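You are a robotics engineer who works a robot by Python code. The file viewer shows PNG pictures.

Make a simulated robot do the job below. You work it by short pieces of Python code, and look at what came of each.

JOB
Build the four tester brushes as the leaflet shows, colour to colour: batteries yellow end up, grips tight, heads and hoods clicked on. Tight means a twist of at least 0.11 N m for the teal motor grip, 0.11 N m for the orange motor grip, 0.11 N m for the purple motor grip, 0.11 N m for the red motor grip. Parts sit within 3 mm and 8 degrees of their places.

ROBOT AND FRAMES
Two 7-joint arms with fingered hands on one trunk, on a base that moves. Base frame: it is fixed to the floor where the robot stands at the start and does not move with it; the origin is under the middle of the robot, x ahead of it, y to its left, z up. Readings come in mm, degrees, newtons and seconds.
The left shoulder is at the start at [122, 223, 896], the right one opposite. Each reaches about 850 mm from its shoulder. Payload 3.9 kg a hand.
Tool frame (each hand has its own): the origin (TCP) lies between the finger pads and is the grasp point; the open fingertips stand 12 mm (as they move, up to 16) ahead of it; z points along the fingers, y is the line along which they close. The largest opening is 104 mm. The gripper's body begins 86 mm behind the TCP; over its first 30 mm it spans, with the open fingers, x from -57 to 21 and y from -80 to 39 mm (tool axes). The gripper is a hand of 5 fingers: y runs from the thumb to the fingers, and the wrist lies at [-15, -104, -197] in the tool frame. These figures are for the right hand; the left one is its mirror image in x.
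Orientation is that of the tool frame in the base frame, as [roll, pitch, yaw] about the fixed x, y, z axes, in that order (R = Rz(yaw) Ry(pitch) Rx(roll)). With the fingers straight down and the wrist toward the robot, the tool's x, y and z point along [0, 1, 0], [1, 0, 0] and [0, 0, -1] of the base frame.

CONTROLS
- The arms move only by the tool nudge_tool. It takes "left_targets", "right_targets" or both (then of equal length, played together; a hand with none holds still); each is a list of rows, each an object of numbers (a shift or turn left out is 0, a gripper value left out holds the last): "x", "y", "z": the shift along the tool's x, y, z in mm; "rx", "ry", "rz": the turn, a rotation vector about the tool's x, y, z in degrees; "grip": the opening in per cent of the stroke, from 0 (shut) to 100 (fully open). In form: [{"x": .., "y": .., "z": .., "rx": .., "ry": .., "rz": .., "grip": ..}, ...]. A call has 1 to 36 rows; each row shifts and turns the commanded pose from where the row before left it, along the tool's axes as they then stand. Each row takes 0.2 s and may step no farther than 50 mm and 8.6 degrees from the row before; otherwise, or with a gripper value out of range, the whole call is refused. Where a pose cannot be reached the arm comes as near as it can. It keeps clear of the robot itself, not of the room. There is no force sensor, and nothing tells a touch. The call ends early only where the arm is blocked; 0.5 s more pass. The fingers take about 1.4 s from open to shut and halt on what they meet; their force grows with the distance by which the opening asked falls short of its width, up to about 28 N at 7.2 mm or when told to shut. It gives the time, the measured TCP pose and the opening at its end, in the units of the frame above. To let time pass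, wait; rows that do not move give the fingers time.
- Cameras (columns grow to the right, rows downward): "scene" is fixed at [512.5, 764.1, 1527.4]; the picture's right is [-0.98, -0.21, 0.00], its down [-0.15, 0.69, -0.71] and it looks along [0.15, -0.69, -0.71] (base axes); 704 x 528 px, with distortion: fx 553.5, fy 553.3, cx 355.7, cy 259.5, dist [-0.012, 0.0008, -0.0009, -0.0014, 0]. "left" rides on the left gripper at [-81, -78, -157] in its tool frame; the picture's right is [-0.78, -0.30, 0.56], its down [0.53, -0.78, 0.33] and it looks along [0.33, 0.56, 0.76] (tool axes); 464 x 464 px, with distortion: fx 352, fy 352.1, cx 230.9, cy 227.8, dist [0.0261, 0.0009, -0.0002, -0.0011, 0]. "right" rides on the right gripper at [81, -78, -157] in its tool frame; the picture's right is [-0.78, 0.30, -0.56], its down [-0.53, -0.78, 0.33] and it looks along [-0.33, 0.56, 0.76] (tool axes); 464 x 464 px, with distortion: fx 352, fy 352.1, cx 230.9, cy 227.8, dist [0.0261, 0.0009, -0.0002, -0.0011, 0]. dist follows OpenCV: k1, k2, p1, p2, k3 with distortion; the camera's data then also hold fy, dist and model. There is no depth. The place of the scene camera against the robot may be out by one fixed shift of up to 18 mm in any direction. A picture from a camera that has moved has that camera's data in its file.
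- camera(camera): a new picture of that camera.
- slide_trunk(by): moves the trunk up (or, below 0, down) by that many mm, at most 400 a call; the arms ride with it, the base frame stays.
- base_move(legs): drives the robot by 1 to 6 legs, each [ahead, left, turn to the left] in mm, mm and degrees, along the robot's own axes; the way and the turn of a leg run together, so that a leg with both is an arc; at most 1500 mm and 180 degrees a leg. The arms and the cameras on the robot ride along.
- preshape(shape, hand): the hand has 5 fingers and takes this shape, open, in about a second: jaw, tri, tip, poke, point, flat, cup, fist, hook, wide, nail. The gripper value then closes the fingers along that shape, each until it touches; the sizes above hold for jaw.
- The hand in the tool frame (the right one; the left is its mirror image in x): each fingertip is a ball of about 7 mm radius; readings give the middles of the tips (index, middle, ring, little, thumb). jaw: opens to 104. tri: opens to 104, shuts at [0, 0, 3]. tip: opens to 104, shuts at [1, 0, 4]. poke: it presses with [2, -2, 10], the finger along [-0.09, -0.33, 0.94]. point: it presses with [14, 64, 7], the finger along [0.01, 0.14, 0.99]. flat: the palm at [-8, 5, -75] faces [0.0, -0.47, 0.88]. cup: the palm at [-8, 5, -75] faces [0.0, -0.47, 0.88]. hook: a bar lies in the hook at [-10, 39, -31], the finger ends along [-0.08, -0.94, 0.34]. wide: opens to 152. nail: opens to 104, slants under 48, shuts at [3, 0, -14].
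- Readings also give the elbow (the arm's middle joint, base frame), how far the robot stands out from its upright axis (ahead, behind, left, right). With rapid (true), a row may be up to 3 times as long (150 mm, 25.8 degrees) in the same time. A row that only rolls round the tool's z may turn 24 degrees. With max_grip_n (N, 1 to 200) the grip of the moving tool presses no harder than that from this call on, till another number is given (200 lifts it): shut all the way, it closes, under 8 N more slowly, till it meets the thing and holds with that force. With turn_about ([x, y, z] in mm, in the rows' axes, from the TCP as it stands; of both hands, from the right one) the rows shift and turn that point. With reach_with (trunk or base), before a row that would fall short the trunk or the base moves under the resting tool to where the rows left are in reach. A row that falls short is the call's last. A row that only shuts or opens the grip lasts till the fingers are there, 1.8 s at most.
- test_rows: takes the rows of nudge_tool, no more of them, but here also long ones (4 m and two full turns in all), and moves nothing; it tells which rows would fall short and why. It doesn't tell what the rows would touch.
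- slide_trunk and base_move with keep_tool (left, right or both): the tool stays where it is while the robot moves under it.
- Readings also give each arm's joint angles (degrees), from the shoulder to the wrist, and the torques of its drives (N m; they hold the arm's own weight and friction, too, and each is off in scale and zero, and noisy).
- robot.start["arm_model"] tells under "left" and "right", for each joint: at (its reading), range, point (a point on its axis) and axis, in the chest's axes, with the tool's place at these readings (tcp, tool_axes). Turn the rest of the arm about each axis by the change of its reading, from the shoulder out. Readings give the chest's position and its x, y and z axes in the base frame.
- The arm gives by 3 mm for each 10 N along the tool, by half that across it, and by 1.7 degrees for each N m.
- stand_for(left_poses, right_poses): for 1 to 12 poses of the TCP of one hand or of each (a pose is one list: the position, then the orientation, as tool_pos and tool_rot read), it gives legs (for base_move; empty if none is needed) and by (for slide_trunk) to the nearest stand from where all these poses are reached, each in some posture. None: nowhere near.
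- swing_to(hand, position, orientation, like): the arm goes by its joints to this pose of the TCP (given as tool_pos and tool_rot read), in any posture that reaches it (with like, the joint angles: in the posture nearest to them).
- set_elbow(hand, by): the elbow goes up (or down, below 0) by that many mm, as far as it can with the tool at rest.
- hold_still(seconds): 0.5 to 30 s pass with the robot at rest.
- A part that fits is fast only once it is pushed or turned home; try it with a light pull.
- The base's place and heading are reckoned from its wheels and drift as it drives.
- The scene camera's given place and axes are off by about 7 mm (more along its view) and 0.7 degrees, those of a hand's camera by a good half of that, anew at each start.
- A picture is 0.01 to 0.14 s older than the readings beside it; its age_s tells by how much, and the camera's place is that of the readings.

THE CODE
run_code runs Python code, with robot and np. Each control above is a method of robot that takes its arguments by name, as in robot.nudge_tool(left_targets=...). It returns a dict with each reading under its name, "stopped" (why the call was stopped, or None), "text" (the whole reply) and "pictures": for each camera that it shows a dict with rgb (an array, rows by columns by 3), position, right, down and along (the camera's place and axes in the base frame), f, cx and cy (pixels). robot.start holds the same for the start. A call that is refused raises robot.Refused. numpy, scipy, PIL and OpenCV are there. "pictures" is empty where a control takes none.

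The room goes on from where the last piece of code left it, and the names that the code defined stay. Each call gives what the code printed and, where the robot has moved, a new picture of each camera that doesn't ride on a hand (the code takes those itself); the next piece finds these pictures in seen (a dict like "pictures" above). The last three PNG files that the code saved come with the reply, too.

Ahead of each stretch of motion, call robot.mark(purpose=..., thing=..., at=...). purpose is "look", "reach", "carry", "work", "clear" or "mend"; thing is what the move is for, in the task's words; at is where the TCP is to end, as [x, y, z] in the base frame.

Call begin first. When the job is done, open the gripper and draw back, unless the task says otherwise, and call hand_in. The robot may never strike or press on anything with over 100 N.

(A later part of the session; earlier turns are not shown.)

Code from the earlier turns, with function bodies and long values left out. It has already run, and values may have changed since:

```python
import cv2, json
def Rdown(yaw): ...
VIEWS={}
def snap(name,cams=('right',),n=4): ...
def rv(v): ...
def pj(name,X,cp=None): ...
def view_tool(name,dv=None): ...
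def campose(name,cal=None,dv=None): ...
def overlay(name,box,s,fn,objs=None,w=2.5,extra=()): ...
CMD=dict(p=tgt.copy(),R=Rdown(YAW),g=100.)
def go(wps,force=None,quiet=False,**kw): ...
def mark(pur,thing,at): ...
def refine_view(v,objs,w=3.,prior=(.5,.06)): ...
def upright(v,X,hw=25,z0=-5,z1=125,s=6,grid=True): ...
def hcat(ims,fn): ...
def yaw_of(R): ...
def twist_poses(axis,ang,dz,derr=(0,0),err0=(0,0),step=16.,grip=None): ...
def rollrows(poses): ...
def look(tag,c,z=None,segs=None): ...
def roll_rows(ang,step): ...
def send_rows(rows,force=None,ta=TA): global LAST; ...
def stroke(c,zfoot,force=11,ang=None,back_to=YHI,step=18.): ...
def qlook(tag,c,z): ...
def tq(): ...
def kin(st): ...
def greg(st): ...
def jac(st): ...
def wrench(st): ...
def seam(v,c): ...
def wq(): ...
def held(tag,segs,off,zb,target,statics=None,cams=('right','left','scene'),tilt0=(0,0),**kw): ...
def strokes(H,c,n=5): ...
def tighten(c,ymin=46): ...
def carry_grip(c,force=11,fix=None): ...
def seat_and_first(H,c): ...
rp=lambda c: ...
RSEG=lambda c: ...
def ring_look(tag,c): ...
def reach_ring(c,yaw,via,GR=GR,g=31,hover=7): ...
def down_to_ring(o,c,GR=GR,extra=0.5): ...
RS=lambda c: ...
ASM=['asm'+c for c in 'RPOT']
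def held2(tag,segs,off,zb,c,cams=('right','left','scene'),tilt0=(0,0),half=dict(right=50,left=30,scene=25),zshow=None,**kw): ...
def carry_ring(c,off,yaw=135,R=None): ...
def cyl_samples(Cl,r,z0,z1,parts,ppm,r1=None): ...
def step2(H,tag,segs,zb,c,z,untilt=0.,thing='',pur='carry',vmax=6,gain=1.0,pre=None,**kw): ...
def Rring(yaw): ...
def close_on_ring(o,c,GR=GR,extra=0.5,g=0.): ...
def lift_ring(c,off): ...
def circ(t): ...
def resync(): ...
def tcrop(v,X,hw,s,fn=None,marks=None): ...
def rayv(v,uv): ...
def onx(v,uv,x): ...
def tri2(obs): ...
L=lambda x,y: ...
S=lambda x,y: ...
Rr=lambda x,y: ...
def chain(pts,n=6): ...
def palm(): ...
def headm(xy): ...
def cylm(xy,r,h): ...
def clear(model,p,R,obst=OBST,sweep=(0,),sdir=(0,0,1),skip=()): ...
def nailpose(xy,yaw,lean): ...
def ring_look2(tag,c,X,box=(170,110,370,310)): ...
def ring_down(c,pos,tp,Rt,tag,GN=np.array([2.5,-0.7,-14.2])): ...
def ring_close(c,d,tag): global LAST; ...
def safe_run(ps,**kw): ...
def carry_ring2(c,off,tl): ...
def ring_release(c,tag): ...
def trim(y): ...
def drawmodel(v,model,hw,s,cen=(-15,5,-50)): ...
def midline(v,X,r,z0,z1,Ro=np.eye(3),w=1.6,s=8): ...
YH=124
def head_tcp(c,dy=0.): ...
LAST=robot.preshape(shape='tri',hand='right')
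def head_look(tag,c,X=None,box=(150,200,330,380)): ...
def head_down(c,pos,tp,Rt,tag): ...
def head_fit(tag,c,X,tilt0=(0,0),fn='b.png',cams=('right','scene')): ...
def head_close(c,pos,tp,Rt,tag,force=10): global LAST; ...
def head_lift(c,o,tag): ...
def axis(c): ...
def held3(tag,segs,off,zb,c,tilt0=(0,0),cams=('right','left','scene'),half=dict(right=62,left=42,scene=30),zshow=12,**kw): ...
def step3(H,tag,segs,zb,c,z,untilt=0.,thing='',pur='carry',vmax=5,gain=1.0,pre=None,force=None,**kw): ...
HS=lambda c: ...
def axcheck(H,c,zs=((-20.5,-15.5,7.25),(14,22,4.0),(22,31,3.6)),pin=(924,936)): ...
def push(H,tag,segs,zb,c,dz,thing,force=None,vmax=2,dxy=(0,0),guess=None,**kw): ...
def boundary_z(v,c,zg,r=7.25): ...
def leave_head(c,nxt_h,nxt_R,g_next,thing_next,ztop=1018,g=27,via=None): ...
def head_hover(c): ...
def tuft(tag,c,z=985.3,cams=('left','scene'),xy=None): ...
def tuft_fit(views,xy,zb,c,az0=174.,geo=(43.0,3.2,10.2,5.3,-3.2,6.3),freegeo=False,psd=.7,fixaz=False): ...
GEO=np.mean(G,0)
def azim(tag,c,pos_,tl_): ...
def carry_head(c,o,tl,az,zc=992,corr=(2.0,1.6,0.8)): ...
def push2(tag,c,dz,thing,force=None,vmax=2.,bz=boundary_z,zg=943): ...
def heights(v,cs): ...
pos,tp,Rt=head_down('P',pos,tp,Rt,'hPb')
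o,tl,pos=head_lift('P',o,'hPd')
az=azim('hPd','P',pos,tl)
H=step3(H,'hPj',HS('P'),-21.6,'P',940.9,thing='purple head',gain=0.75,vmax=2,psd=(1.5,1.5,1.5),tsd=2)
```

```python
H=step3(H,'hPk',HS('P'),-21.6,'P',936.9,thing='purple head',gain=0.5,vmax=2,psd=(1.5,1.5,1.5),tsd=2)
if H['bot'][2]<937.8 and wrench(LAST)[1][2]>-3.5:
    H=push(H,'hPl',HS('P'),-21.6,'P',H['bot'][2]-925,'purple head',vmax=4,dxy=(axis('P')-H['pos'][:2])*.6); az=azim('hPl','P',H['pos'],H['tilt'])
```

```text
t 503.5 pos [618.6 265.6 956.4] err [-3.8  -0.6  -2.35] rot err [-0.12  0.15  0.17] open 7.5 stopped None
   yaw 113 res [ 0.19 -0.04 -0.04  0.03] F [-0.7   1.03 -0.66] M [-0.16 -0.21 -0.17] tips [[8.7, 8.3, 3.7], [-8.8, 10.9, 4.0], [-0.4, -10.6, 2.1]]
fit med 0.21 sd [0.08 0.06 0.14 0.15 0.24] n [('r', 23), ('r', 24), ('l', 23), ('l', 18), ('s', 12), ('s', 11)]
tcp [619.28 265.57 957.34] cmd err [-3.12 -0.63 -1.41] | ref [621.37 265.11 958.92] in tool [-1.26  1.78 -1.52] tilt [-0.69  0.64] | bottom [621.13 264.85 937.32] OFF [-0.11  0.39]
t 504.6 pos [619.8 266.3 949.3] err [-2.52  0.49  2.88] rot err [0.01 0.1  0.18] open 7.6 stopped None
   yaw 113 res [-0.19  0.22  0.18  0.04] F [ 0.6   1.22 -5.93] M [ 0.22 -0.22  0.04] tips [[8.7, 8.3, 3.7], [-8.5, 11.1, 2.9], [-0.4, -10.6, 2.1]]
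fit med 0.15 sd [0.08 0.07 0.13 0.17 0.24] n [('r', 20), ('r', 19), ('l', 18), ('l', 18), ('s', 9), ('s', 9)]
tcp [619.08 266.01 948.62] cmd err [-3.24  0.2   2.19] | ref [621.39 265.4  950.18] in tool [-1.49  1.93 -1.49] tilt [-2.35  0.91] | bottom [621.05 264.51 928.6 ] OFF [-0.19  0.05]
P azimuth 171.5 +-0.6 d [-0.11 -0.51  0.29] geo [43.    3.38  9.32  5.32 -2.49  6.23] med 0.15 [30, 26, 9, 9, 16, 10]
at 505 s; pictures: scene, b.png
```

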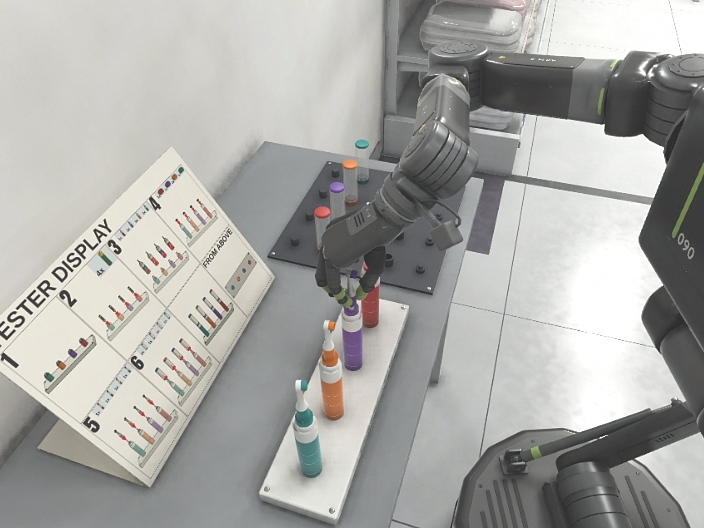

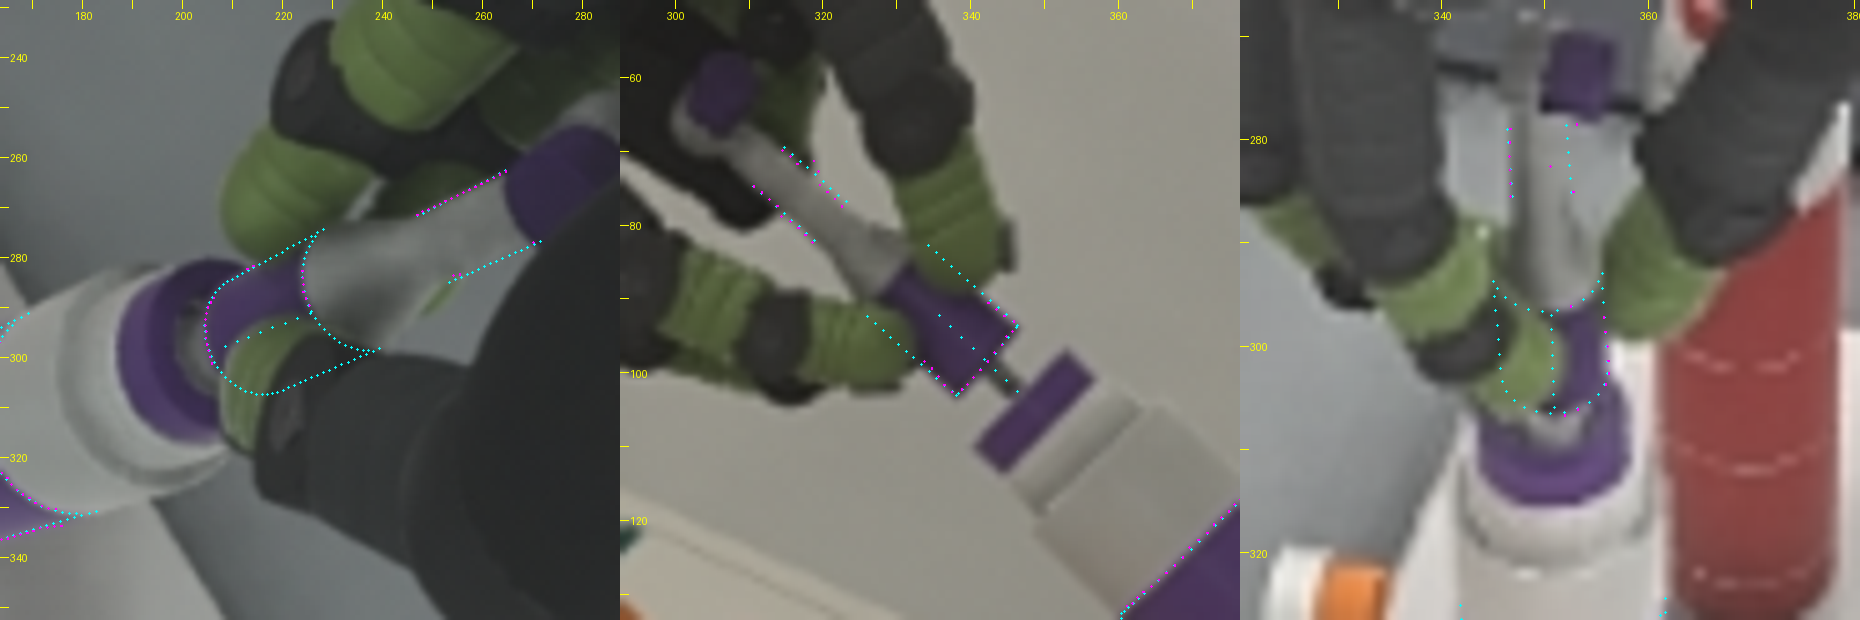

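```python
def press_home(tag,c,dz,thing,dxy,force=17,bz=boundary_z,zg=943):
    p=CMD['p']+[dxy[0],dxy[1],-dz]; mark('work',thing,p); go([(CMD['p']+[dxy[0],dxy[1],-2.5],),(p,)],vmax=2.2,acc=2,vstart=1,vend=1,force=force,blend=1)
    snap(tag,('right','left','scene')); w=wq(); refine_view(tag+'_left',ASM); refine_view(tag+'_right',['asm'+c])
    z=bz(tag+'_left',c,zg); print(tag,'height',round(z,2),'Fz',round(w[2],1),'tcp-cmd z',round(view_tool(tag+'_right')[0][2]-CMD['p'][2],1)); return z,w[2]
z,fz=press_home('hPn','P',13.5,'purple head',(0,-1.0)); az=azim('hPn','P',np.r_[axis('P'),942.6],(0,0))
X=np.r_[axis('P'),920]
hcat([upright('hPn_'+k,X,20,-22,75,7) for k in ('left','scene','right')],'a.png')
```

```text
t 506.4 pos [618.4 266.3 939.8] err [-3.92  1.49  6.88] rot err [ 0.38 -0.51  0.38] open 7.1 stopped None
   yaw 113 res [-1.41  1.07 -1.02 -0.17] F [  1.27  -2.24 -15.89] M [ 0.26 -0.24  0.05] tips [[9.2, 5.7, 2.3], [-8.5, 11.1, 2.9], [-0.1, -8.0, 2.4]]
hPn height 942.7 Fz -15.9 tcp-cmd z 6.4
P azimuth 171.2 +-0.6 d [-0.03  1.01  0.08] geo [43.    3.38  9.32  5.32 -2.49  6.23] med 0.22 [22, 25, 9, 20, 13]
at 506 s; pictures: scene, a.png
```

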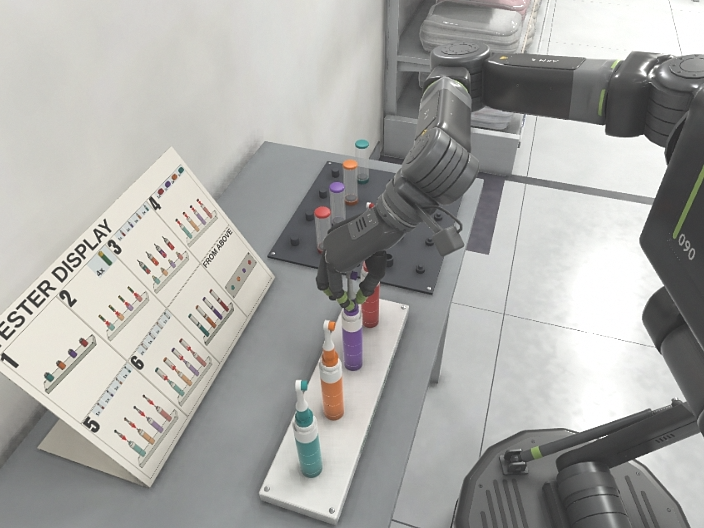

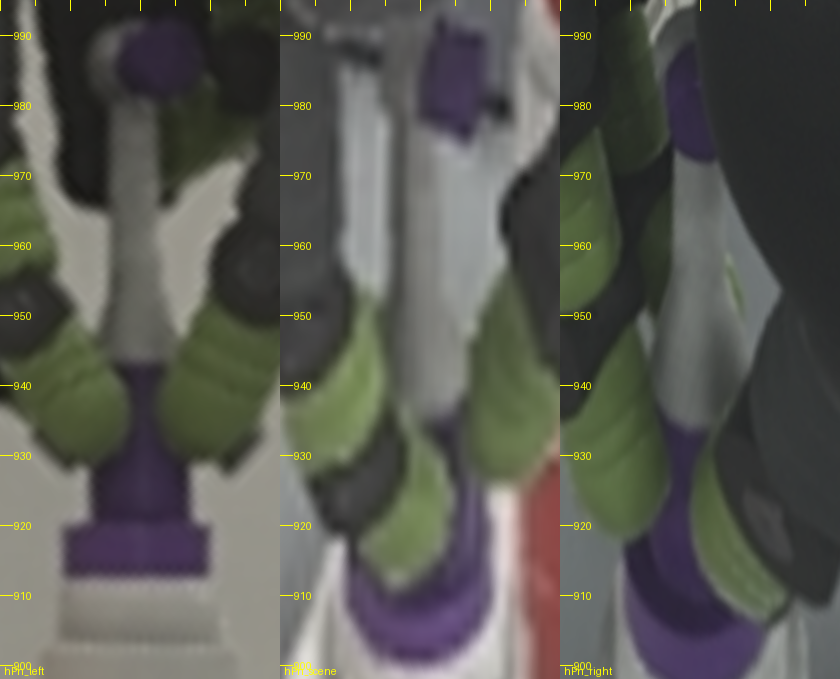

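```python
z,fz=push2('hPp','P',-12.3,'purple head',force=10,vmax=3)
assert abs(z-942.7)<.4 and fz>2
h=head_hover('R')
leave_head('P',h,Rdown(YH),26,'red head',ztop=1028,via=[([CMD['p'][0]+3,CMD['p'][1]-70,1028],None,27),([h[0]-8,30,975],Rdown(YH),26),([*h[:2],930],None,26)])
pos,tp,Rt=head_look('hRa','R',box=(130,170,350,390))
snap('hRa',('left',),n=8); refine_view('hRa_left',ASM); heights('hRa_left','TOP')
```

```text
t 507.6 pos [617.4 264.6 942. ] err [-4.92 -0.21 -3.22] rot err [0.03 0.32 0.27] open 5.6 stopped None
   yaw 113 res [-0.69 -0.5  -0.72 -0.16] F [ 1.28 -4.68  2.73] M [0.13 0.02 0.11] tips [[9.2, 8.0, 4.4], [-9.2, 10.9, 4.3], [-0.2, -9.5, 2.8]]
hPp height 942.88 Fz 2.7 tcp-cmd z -3.4
t 509.3 pos [620.6 263.1 943.6] err [-1.72 -1.71 -1.62] rot err [-0.12  0.15  0.17] open 27.7 stopped None
 tips [[8.8, 21.0, 4.0], [-8.3, 21.0, 3.5], [-24.9, -6.1, -55.7], [-37.4, -8.5, -62.8], [-0.1, -21.8, 3.3]]
t 513.6 pos [658.  -72.6 853.8] err [-2.59  0.33 -2.2 ] rot err [0.08 0.06 0.2 ] open 27.7 stopped None
[[8.8, 21.0, 4.0], [-8.3, 21.0, 3.5], [-25.4, -7.2, -55.7], [-36.4, -8.0, -61.0], [-0.1, -21.8, 3.3]]
fit med 0.06 sd [0.17 0.06 0.3  0.14 0.18] n [('r', 54), ('r', 15)]
head [662.38 -72.   787.44] vs map [0.51 0.25 0.  ] in tool [-2.29  3.96 66.91] tp-cmd [-2.61  0.53 -1.64]
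   yaw 124 res [ 0.04 -0.07 -0.08  0.02] F [0.12 0.43 0.56] M [-0.22  0.09 -0.1 ] tips [[8.8, 21.0, 4.0], [-8.3, 21.0, 3.5], [-0.1, -21.8, 3.3]]
T head boundary 942.49 grip boundary 880.57 ring foot 912.12 | diff 61.91 30.37
O head boundary 942.61 grip boundary 880.68 ring foot 912.20 | diff 61.93 30.41
P head boundary 942.69 grip boundary 880.77 ring foot 912.35 | diff 61.92 30.35
at 514 s; pictures: scene, b.png
```

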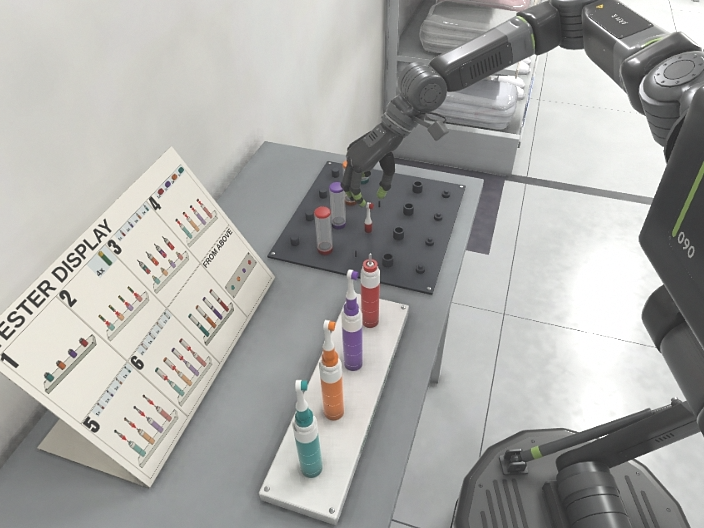

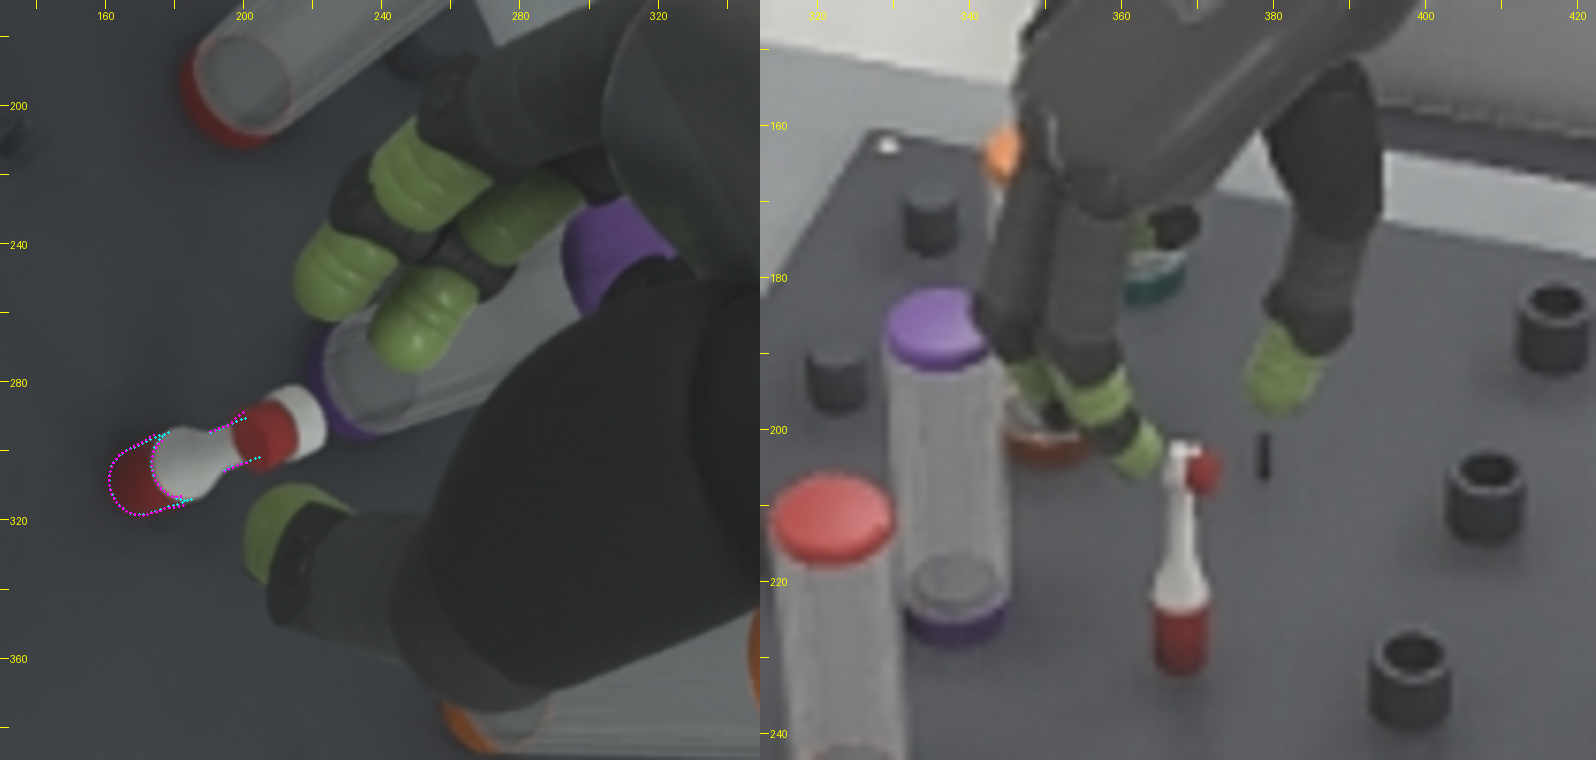

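```python
pos,tp,Rt=head_down('R',pos,tp,Rt,'hRb')
assert np.linalg.norm((Rt.T@(pos-tp))[:2]-[0,2])<2.5
o,tl,pos=head_close('R',pos,tp,Rt,'hRc')
assert np.linalg.norm(o-[0,2,-.5])<2.5 and np.linalg.norm(tl)<4
o,tl,pos=head_lift('R',o,'hRd'); az=azim('hRd','R',pos,tl)
```

```text
t 515.6 pos [659.9 -74.5 786.3] err [-2.94 -0.51 -2.  ] rot err [0.03 0.14 0.2 ] open 27.7 stopped None
[[8.8, 21.0, 4.0], [-8.3, 21.0, 3.5], [-25.4, -7.2, -55.7], [-36.4, -8.0, -61.0], [-0.1, -21.8, 3.3]]
fit med 0.22 sd [0.21 0.06 0.29 0.12 0.18] n [('r', 73), ('r', 30)]
head [661.61 -71.86 787.45] vs map [-0.77  0.14  0.01] in tool [ 0.63  2.15 -1.79] tp-cmd [-2.66  0.41 -2.64]
   yaw 124 res [-0.29  0.02  0.08 -0.04] F [ 1.04 -0.37 -1.61] M [0.22 0.02 0.14] tips [[8.8, 21.0, 4.0], [-8.3, 21.0, 3.5], [-0.1, -21.8, 3.3]]
t 517.1 pos [660.5 -73.9 786.1] err [-2.22 -0.51 -2.2 ] rot err [0.03 0.14 0.2 ] open 9.9 stopped None
   yaw 124 res [-0.01  0.    0.03 -0.01] F [-0.69 -0.43 -0.38] M [ 0.12 -0.17  0.  ] tips [[8.3, 10.2, 3.8], [-9.2, 9.0, 3.0], [1.8, -11.4, 2.0]]
fit med 0.13 sd [0.19 0.06 0.31 0.15 0.35] n [('r', 40), ('r', 30), ('s', 11), ('s', 8)]
head [661.3  -72.28 788.61] tilt [-1.19  1.02] in tool [ 0.45  1.32 -3.31]
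Traceback (most recent call last):
  File "code171", line 4, in <module>
    assert np.linalg.norm(o-[0,2,-.5])<2.5 and np.linalg.norm(tl)<4
           ^^^^^^^^^^^^^^^^^^^^^^^^^^^^^^^^^^^^^^^^^^^^^^^^^^^^^^^^
AssertionError
at 517 s; pictures: scene, b.png
```

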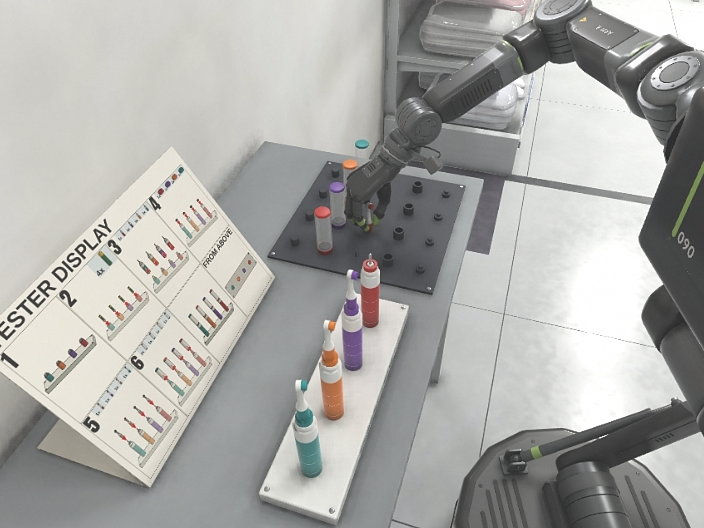

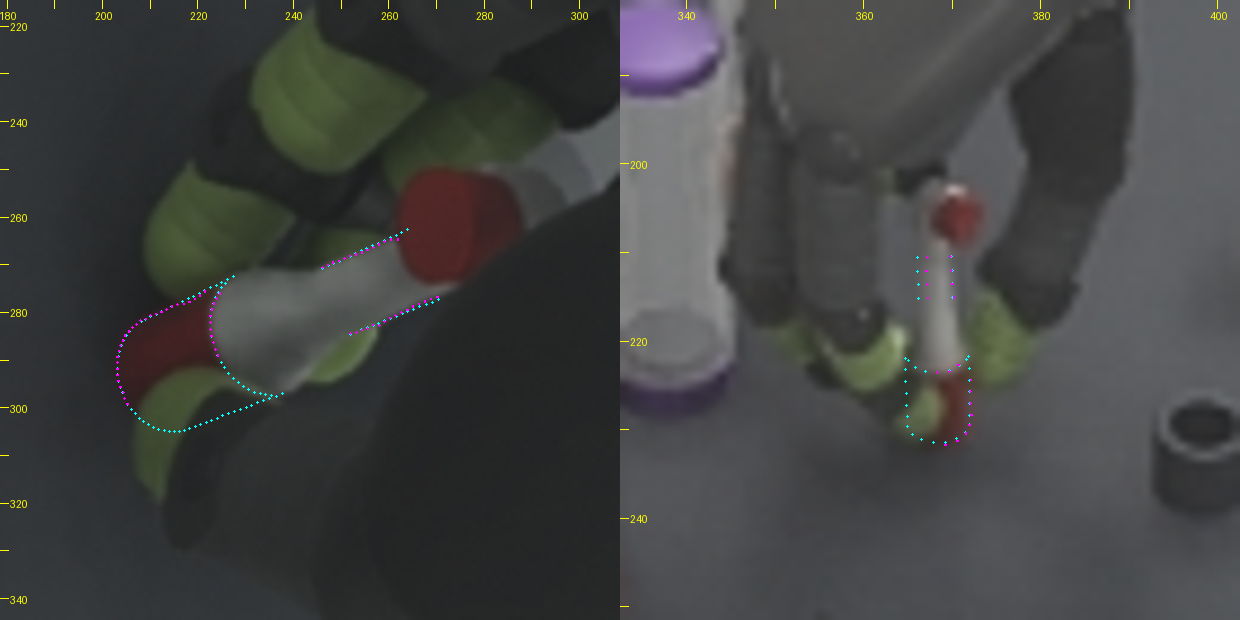

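```python
o,tl,pos=head_lift('R',o,'hRd')
vs=['hRd_right','hRd_scene']; top=pos+rv([*tl,0])@np.array([0,0,43.])
for a0 in (150,165):
    x,M=tuft_fit(vs,top[:2],pos[2],'R',geo=GEO,az0=a0)
az=x[0]
hcat([overlay(v,tuple(np.r_[pj(v,top)[0].astype(int)-hw,pj(v,top)[0].astype(int)+hw]),250/hw,None,objs=[],extra=[m for m in M if m['v']==v]) for v,hw in zip(vs,(35,14))],'b.png')
```

```text
t 518.5 pos [659.7 -73.6 815.3] err [-3.02 -0.21 -1.  ] rot err [0.08 0.06 0.2 ] open 9.0 stopped None
   yaw 124 res [-0.12  0.1   0.03 -0.05] F [-0.45 -1.1  -0.27] M [ 0.35 -0.06  0.2 ] tips [[8.3, 10.2, 3.8], [-9.8, 9.9, 4.0], [1.8, -11.4, 2.0]]
fit med 0.13 sd [0.18 0.06 0.29 0.14 0.35] n [('r', 44), ('r', 29), ('s', 12), ('s', 8)]
head [661.66 -72.1  816.43] tilt [-0.95  2.48] in tool [-0.38  2.57 -1.24]
R azimuth 151.2 +-0.6 d [ 0.73 -0.91  0.19] geo [43.    3.38  9.32  5.32 -2.49  6.23] med 0.18 [58, 18, 16, 7]
R azimuth 151.6 +-0.6 d [ 0.8  -0.98  0.2 ] geo [43.    3.38  9.32  5.32 -2.49  6.23] med 0.17 [57, 19, 16, 7]
at 519 s; pictures: scene, a.png, b.png
```

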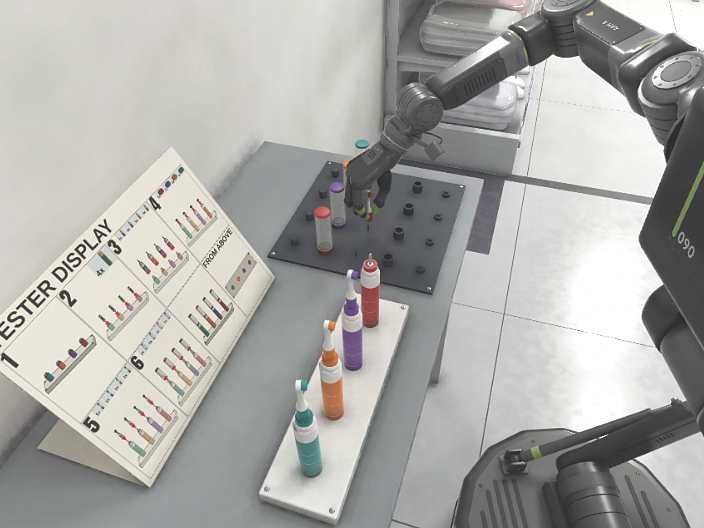

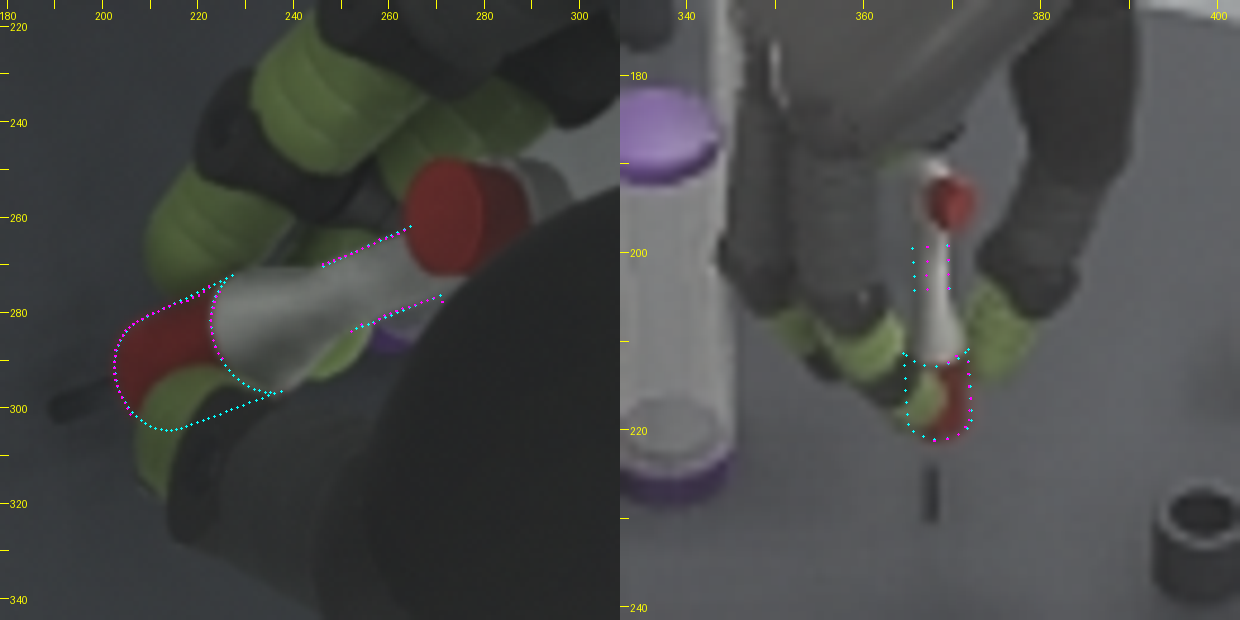

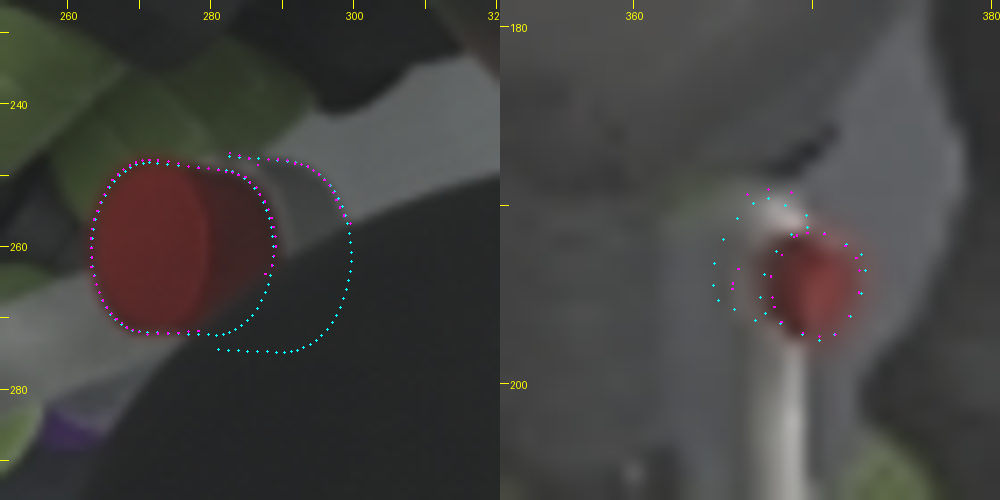

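```python
H=carry_head('R',o,np.array([-1.2,2.2]),az-1,corr=(1.6,1.0,1.6))
```

```text
t 522.0 pos [607.4 172.3 965.3] err [-3.86 -1.92 -1.45] rot err [ 0.16  0.05 -0.03] open 8.1 stopped None
   yaw 145 res [-0.23  0.06  0.09 -0.06] F [ 0.72 -0.81 -0.84] M [0.29 0.11 0.23] tips [[8.4, 8.9, 4.3], [-9.8, 9.9, 4.0], [-0.2, -10.5, 2.2]]
fit med 0.19 sd [0.08 0.06 0.13 0.17 0.24] n [('r', 41), ('r', 30), ('l', 29), ('l', 18), ('s', 4), ('s', 6)]
tcp [608.64 172.8  964.78] cmd err [-2.62 -1.42 -1.97] | ref [610.54 174.51 966.47] in tool [-0.56  2.56 -1.57] tilt [-1.37 -0.06] | bottom [610.56 173.99 944.87] OFF [-0.85 -1.06]
R azimuth 174.9 +-0.6 d [ 0.3  -0.2  -0.03] geo [43.    3.38  9.32  5.32 -2.49  6.23] med 0.27 [69, 20, 22, 7, 24, 6]
right | z-18: -0.62 r6.7 g27 | z18: -0.23 r3.7 g28 | z26: -0.11 r3.6 g87 | pin 0.24 r2.4 g12 a [ 0.23 -0.97]
left | z-18: -0.04 r7.2 g99 | z18: -0.09 r3.6 g46 | z26: -0.17 r3.3 g60 | pin 0.10 r1.8 g86 a [-0.79 -0.61]
scene | z-18: 0.69 r8.0 g10 | z18: 0.85 r3.9 g2 | z26: 0.92 r3.8 g4 | pin -0.03 r2.8 g18 a [-0.98 -0.19]
at 522 s; pictures: scene, b.png
```

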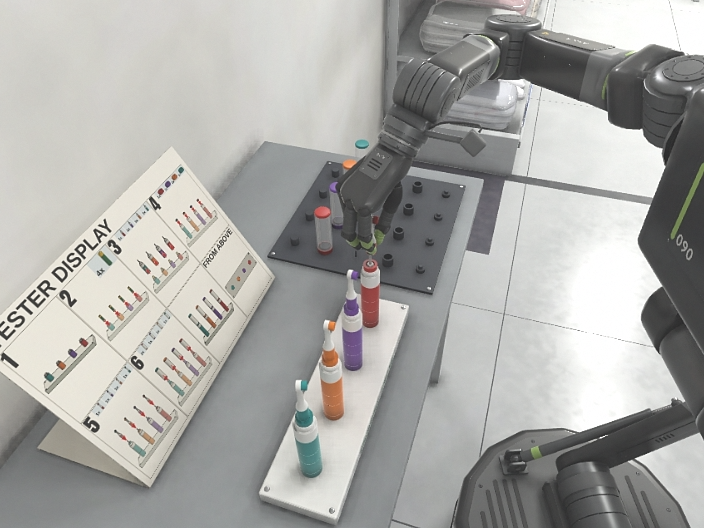

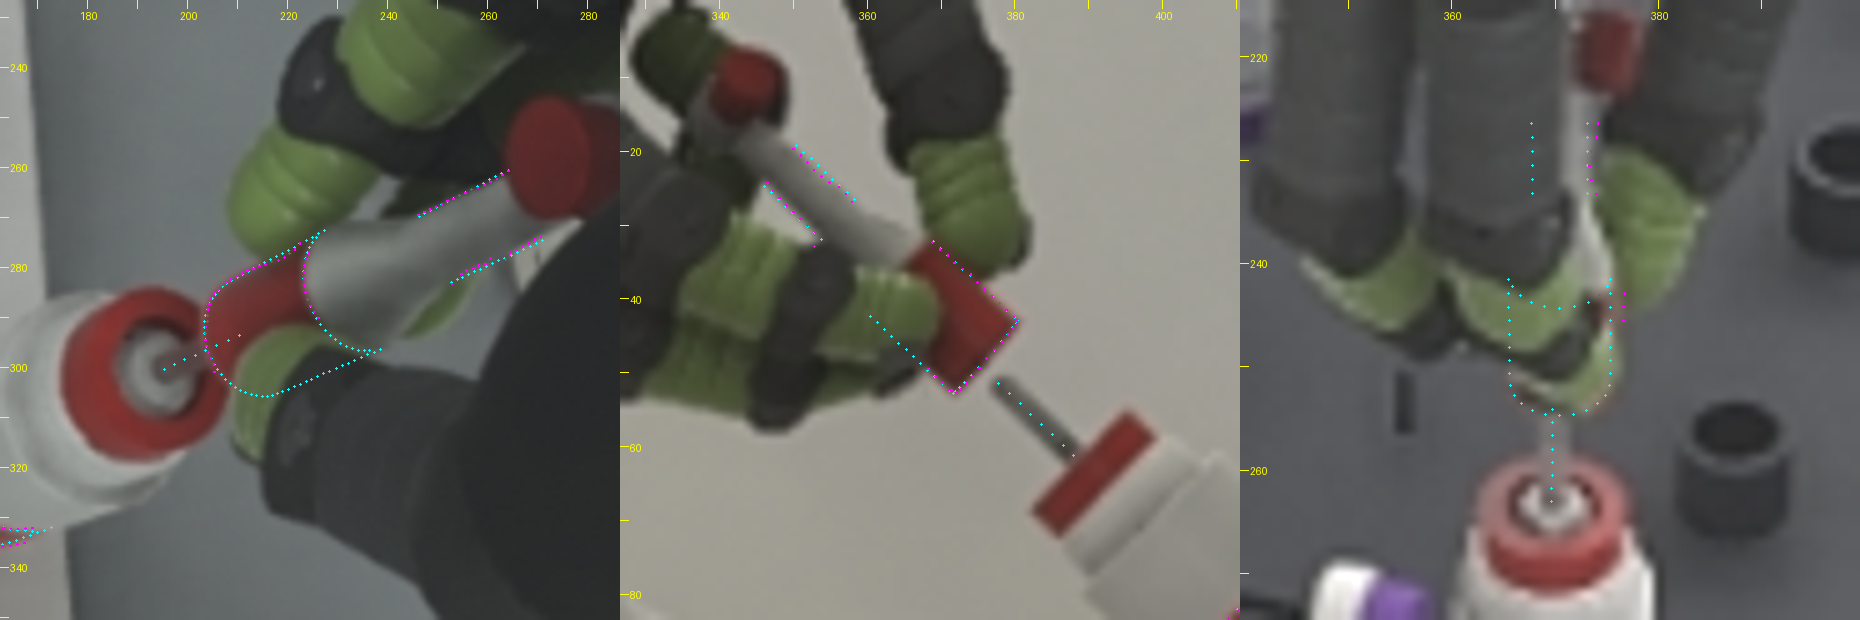

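```python
HS=lambda c:[(7.25,-21.6,0,'bsn',c,('right','left')),(3.85,14,30,'s','*',('right','left'))]
H=step3(H,'hRj',HS('R'),-21.6,'R',941.1,thing='red head',gain=0.85,vmax=2,psd=(1.5,1.5,1.5),tsd=2); axcheck(H,'R',pin=(923,936))
```

```text
t 522.8 pos [610.5 174.7 962. ] err [-1.49 -0.42 -0.98] rot err [ 0.16  0.05 -0.03] open 8.1 stopped None
   yaw 145 res [-0.25  0.02  0.04 -0.04] F [ 1.23  0.96 -0.94] M [-0.05  0.17  0.14] tips [[8.4, 8.9, 4.3], [-9.8, 9.9, 4.0], [-0.2, -10.5, 2.2]]
fit med 0.18 sd [0.08 0.06 0.13 0.17 0.25] n [('r', 42), ('r', 30), ('l', 29), ('l', 18)]
tcp [609.97 173.93 960.63] cmd err [-2.02 -1.19 -2.35] | ref [611.51 175.56 962.98] in tool [-0.33  2.33 -2.25] tilt [-1.56  0.5 ] | bottom [611.32 174.97 941.39] OFF [-0.09 -0.08]
right | z-18: -0.61 r6.7 g26 | z18: -0.23 r3.7 g28 | z26: -0.13 r3.5 g78 | pin -0.68 r2.3 g13 a [ 0.22 -0.98]
left | z-18: -0.22 r7.1 g108 | z18: 0.11 r3.5 g42 | z26: 0.14 r3.4 g57 | pin 0.13 r1.9 g81 a [-0.79 -0.61]
scene | z-18: 0.95 r7.3 g23 | z18: 0.69 r3.9 g1 | z26: 1.15 r3.6 g0 | pin -0.11 r2.9 g18 a [-0.98 -0.19]
at 523 s; pictures: scene, b.png
```

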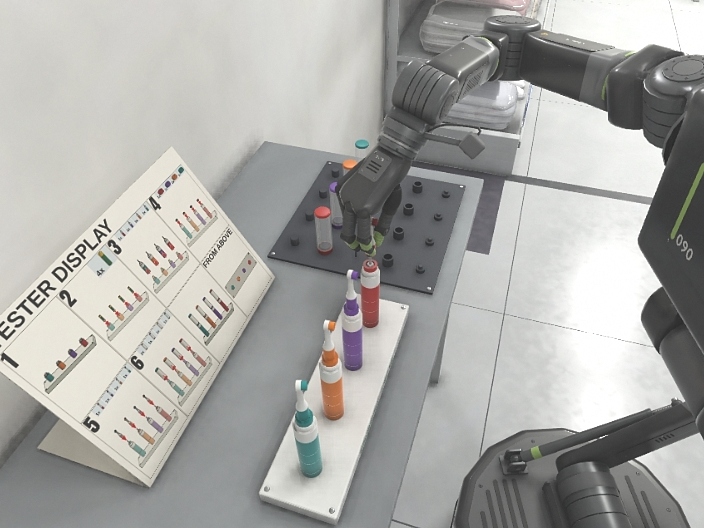

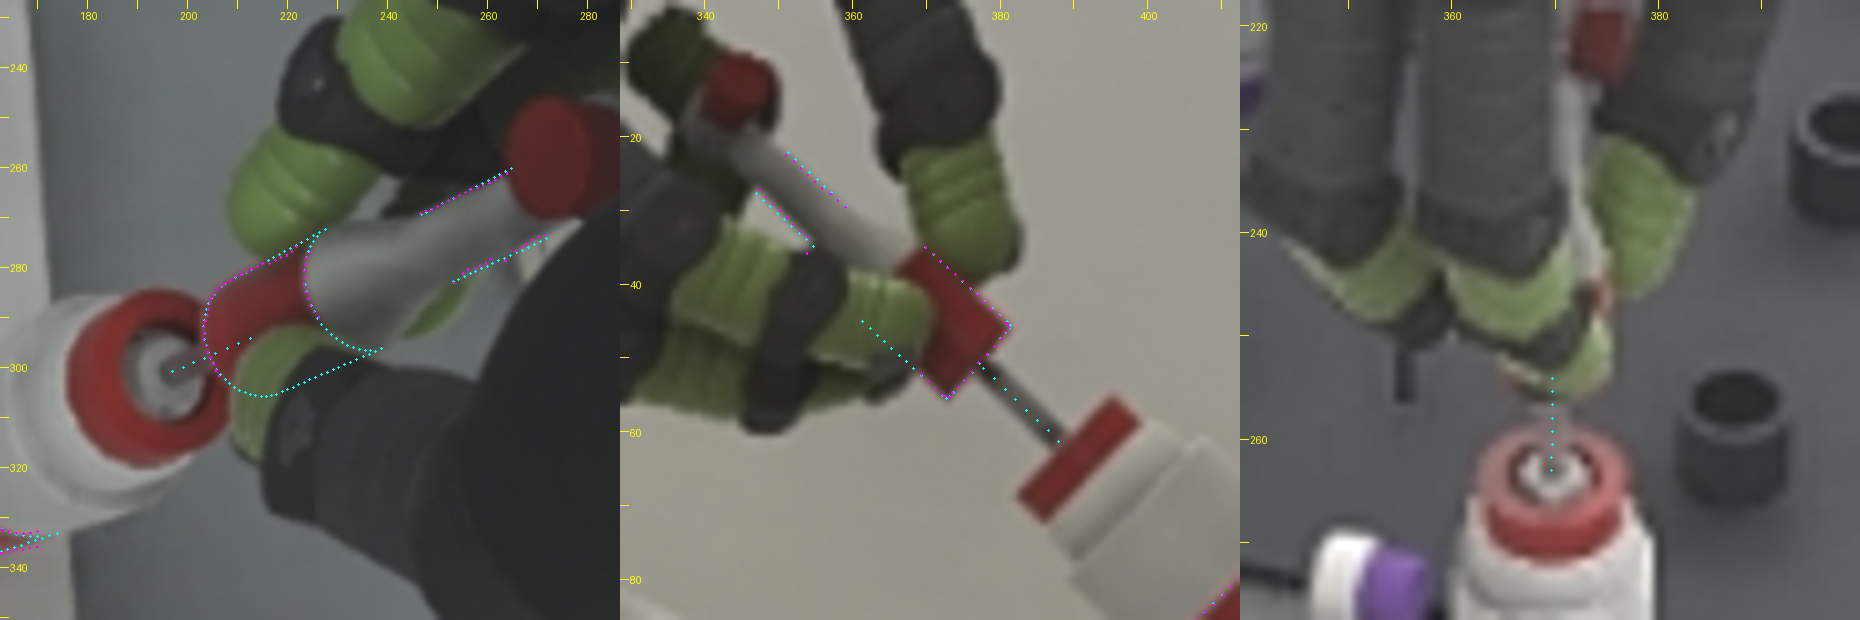

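```python
H=step3(H,'hRk',HS('R'),-21.6,'R',936.9,thing='red head',gain=0.,vmax=2,psd=(1.5,1.5,1.5),tsd=2)
if H['bot'][2]<937.8 and wrench(LAST)[1][2]>-3.5:
    H=push(H,'hRl',HS('R'),-21.6,'R',H['bot'][2]-925,'red head',vmax=4,dxy=(axis('R')-H['pos'][:2])*.7); az=azim('hRl','R',H['pos'],H['tilt'])
```

```text
t 523.6 pos [609.5 175.3 957.8] err [-2.49  0.18 -0.69] rot err [ 0.16  0.05 -0.03] open 7.6 stopped None
   yaw 145 res [-0.08 -0.02  0.14  0.04] F [ 0.68  1.33 -0.92] M [-0.03  0.02 -0.03] tips [[8.3, 8.8, 3.0], [-9.8, 9.9, 4.0], [-1.7, -10.8, 2.6]]
fit med 0.14 sd [0.08 0.06 0.13 0.16 0.24] n [('r', 41), ('r', 28), ('l', 29), ('l', 18)]
tcp [609.43 174.89 957.75] cmd err [-2.56 -0.23 -0.74] | ref [611.39 176.   959.18] in tool [-0.96  2.1  -1.33] tilt [-0.65 -0.3 ] | bottom [611.5  175.76 937.58] OFF [0.09 0.7 ]
t 524.9 pos [609.  173.7 946.9] err [-3.   -0.76  0.99] rot err [ 0.07 -0.25 -0.23] open 7.4 stopped None
   yaw 145 res [ 0.35  0.33 -0.4   0.02] F [-1.48  0.24 -5.22] M [ 0.16 -0.12 -0.03] tips [[7.1, 9.2, 3.0], [-9.1, 8.8, 3.1], [-1.7, -10.8, 2.6]]
fit med 0.15 sd [0.08 0.06 0.13 0.17 0.23] n [('r', 41), ('r', 31), ('l', 29), ('l', 18)]
tcp [608.94 174.18 947.23] cmd err [-3.06 -0.27  1.32] | ref [610.93 175.04 949.38] in tool [-1.14  1.94 -2.06] tilt [-0.41 -1.13] | bottom [611.35 174.88 927.79] OFF [-0.06 -0.17]
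R azimuth 174.8 +-0.6 d [ 0.19 -0.27 -0.17] geo [43.    3.38  9.32  5.32 -2.49  6.23] med 0.22 [54, 16, 21, 8, 23, 9]
at 525 s; pictures: scene, b.png
```

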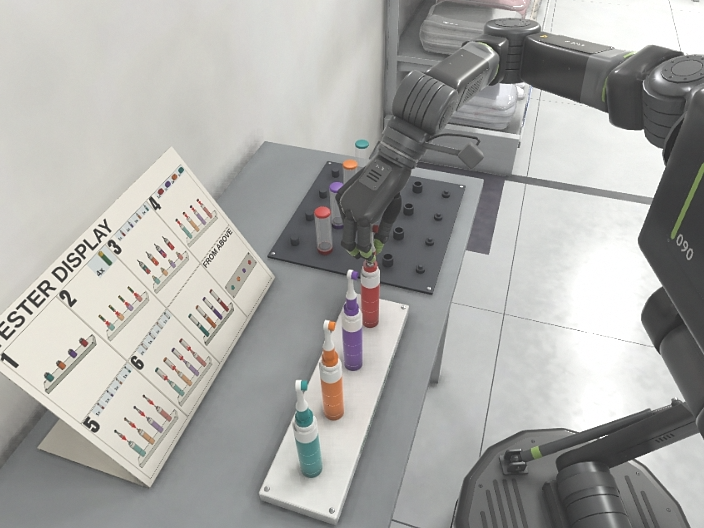

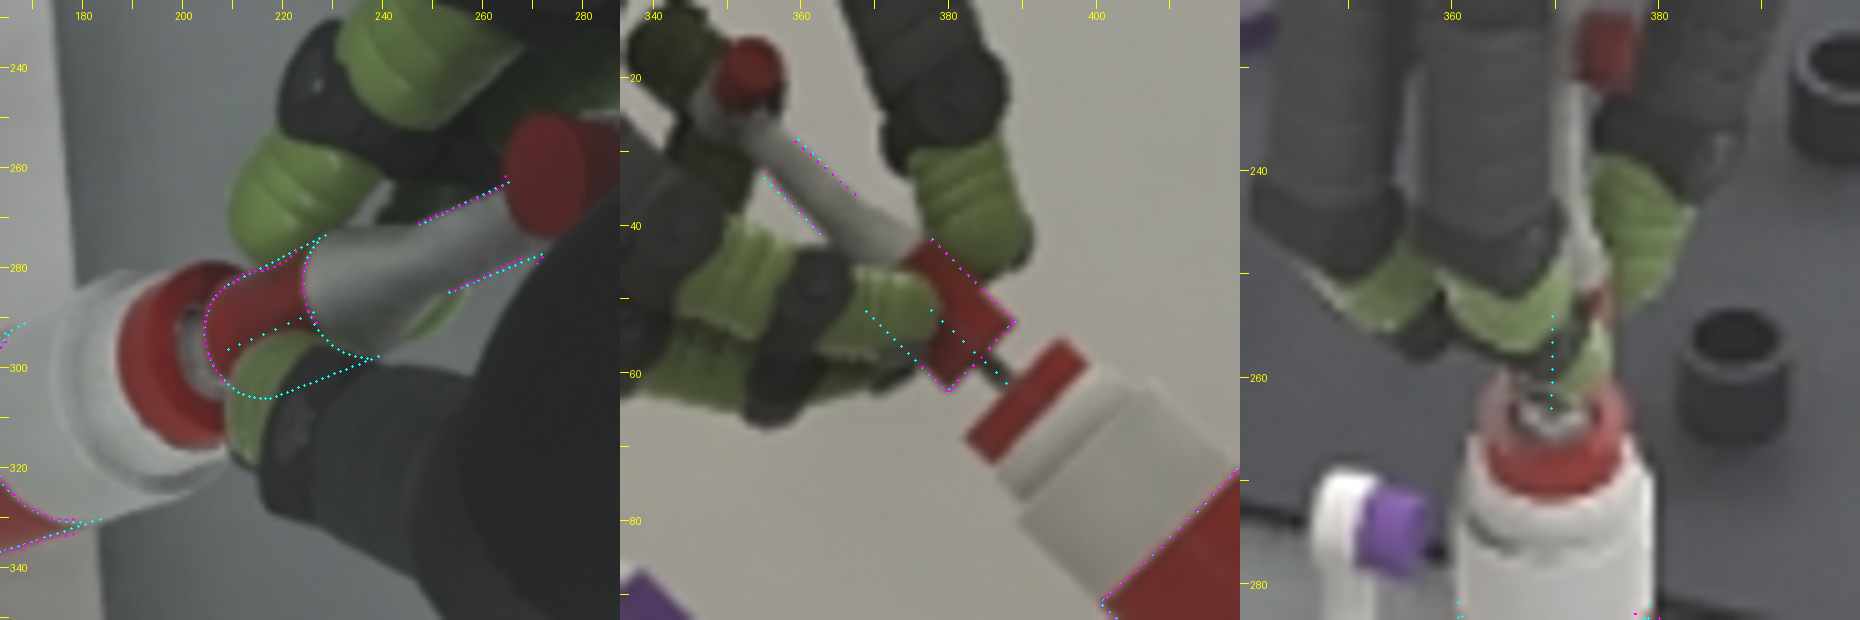

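```python
def boundary_side(v,c,zg,a0,r=7.25):
    C=campose(v)[1]; a=axis(c); d=C[:2]-a; d/=np.linalg.norm(d); n=np.array([-d[1],d[0]])
    zs=np.arange(zg-4,zg+4,.1); ang=np.radians(np.linspace(a0-12,a0+12,7))
    Pp=np.array([[[*(a+r*(np.cos(t)*d+np.sin(t)*n)),z] for t in ang] for z in zs])
    uv=pj(v,Pp.reshape(-1,3)).reshape(len(zs),len(ang),2).astype(np.float32)
    im=cv2.remap(VIEWS[v]['rgb'].astype(np.float32),uv[...,0],uv[...,1],cv2.INTER_CUBIC).mean(1)
    g=np.linalg.norm(np.gradient(im,axis=0),axis=1); w=np.clip(g-.6*g.max(),0,None); return float(zs@w/w.sum())
bzR=lambda v,c,zg:boundary_side(v,c,zg,25)
z,fz=press_home('hRn','R',13.3,'red head',(0.4,0),bz=bzR); az=azim('hRn','R',np.r_[axis('R'),942.6],(0,0))
X=np.r_[axis('R'),920]; ims=[upright('hRn_left',X,20,-22,75,7)]
if abs(z-942.75)<.45:
    z2,fz=push2('hRp','R',-12.3,'red head',force=10,vmax=3,bz=bzR); ims.append(upright('hRp_left',X,20,-22,75,7))
hcat(ims+[upright('hRn_right',X,20,-22,75,7)],'a.png')
```

```text
t 526.5 pos [609.5 173.6 938.4] err [-2.9  -0.86  5.79] rot err [ 0.4  -0.48 -0.13] open 6.9 stopped None
   yaw 145 res [-0.56  0.37 -0.97 -0.05] F [  1.12   3.53 -14.72] M [-0.01  0.06  0.03] tips [[9.7, 8.3, 2.4], [-9.1, 8.8, 3.1], [-1.3, -10.3, 2.0]]
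hRn height 942.6 Fz -14.7 tcp-cmd z 5.9
R azimuth 173.6 +-0.6 d [0.27 0.01 0.41] geo [43.    3.38  9.32  5.32 -2.49  6.23] med 0.21 [54, 16, 21, 8, 22, 8]
t 527.8 pos [609.3 173.9 942.3] err [-3.1  -0.56 -2.61] rot err [ 0.02  0.03 -0.03] open 6.9 stopped None
   yaw 145 res [0.1  0.04 0.49 0.08] F [0.73 0.79 6.05] M [-0.26  0.31  0.07] tips [[7.1, 8.9, 4.2], [-9.0, 9.0, 4.9], [-0.1, -11.0, 1.8]]
hRp height 942.71 Fz 6.1 tcp-cmd z -3.5
at 528 s; pictures: scene, a.png
```

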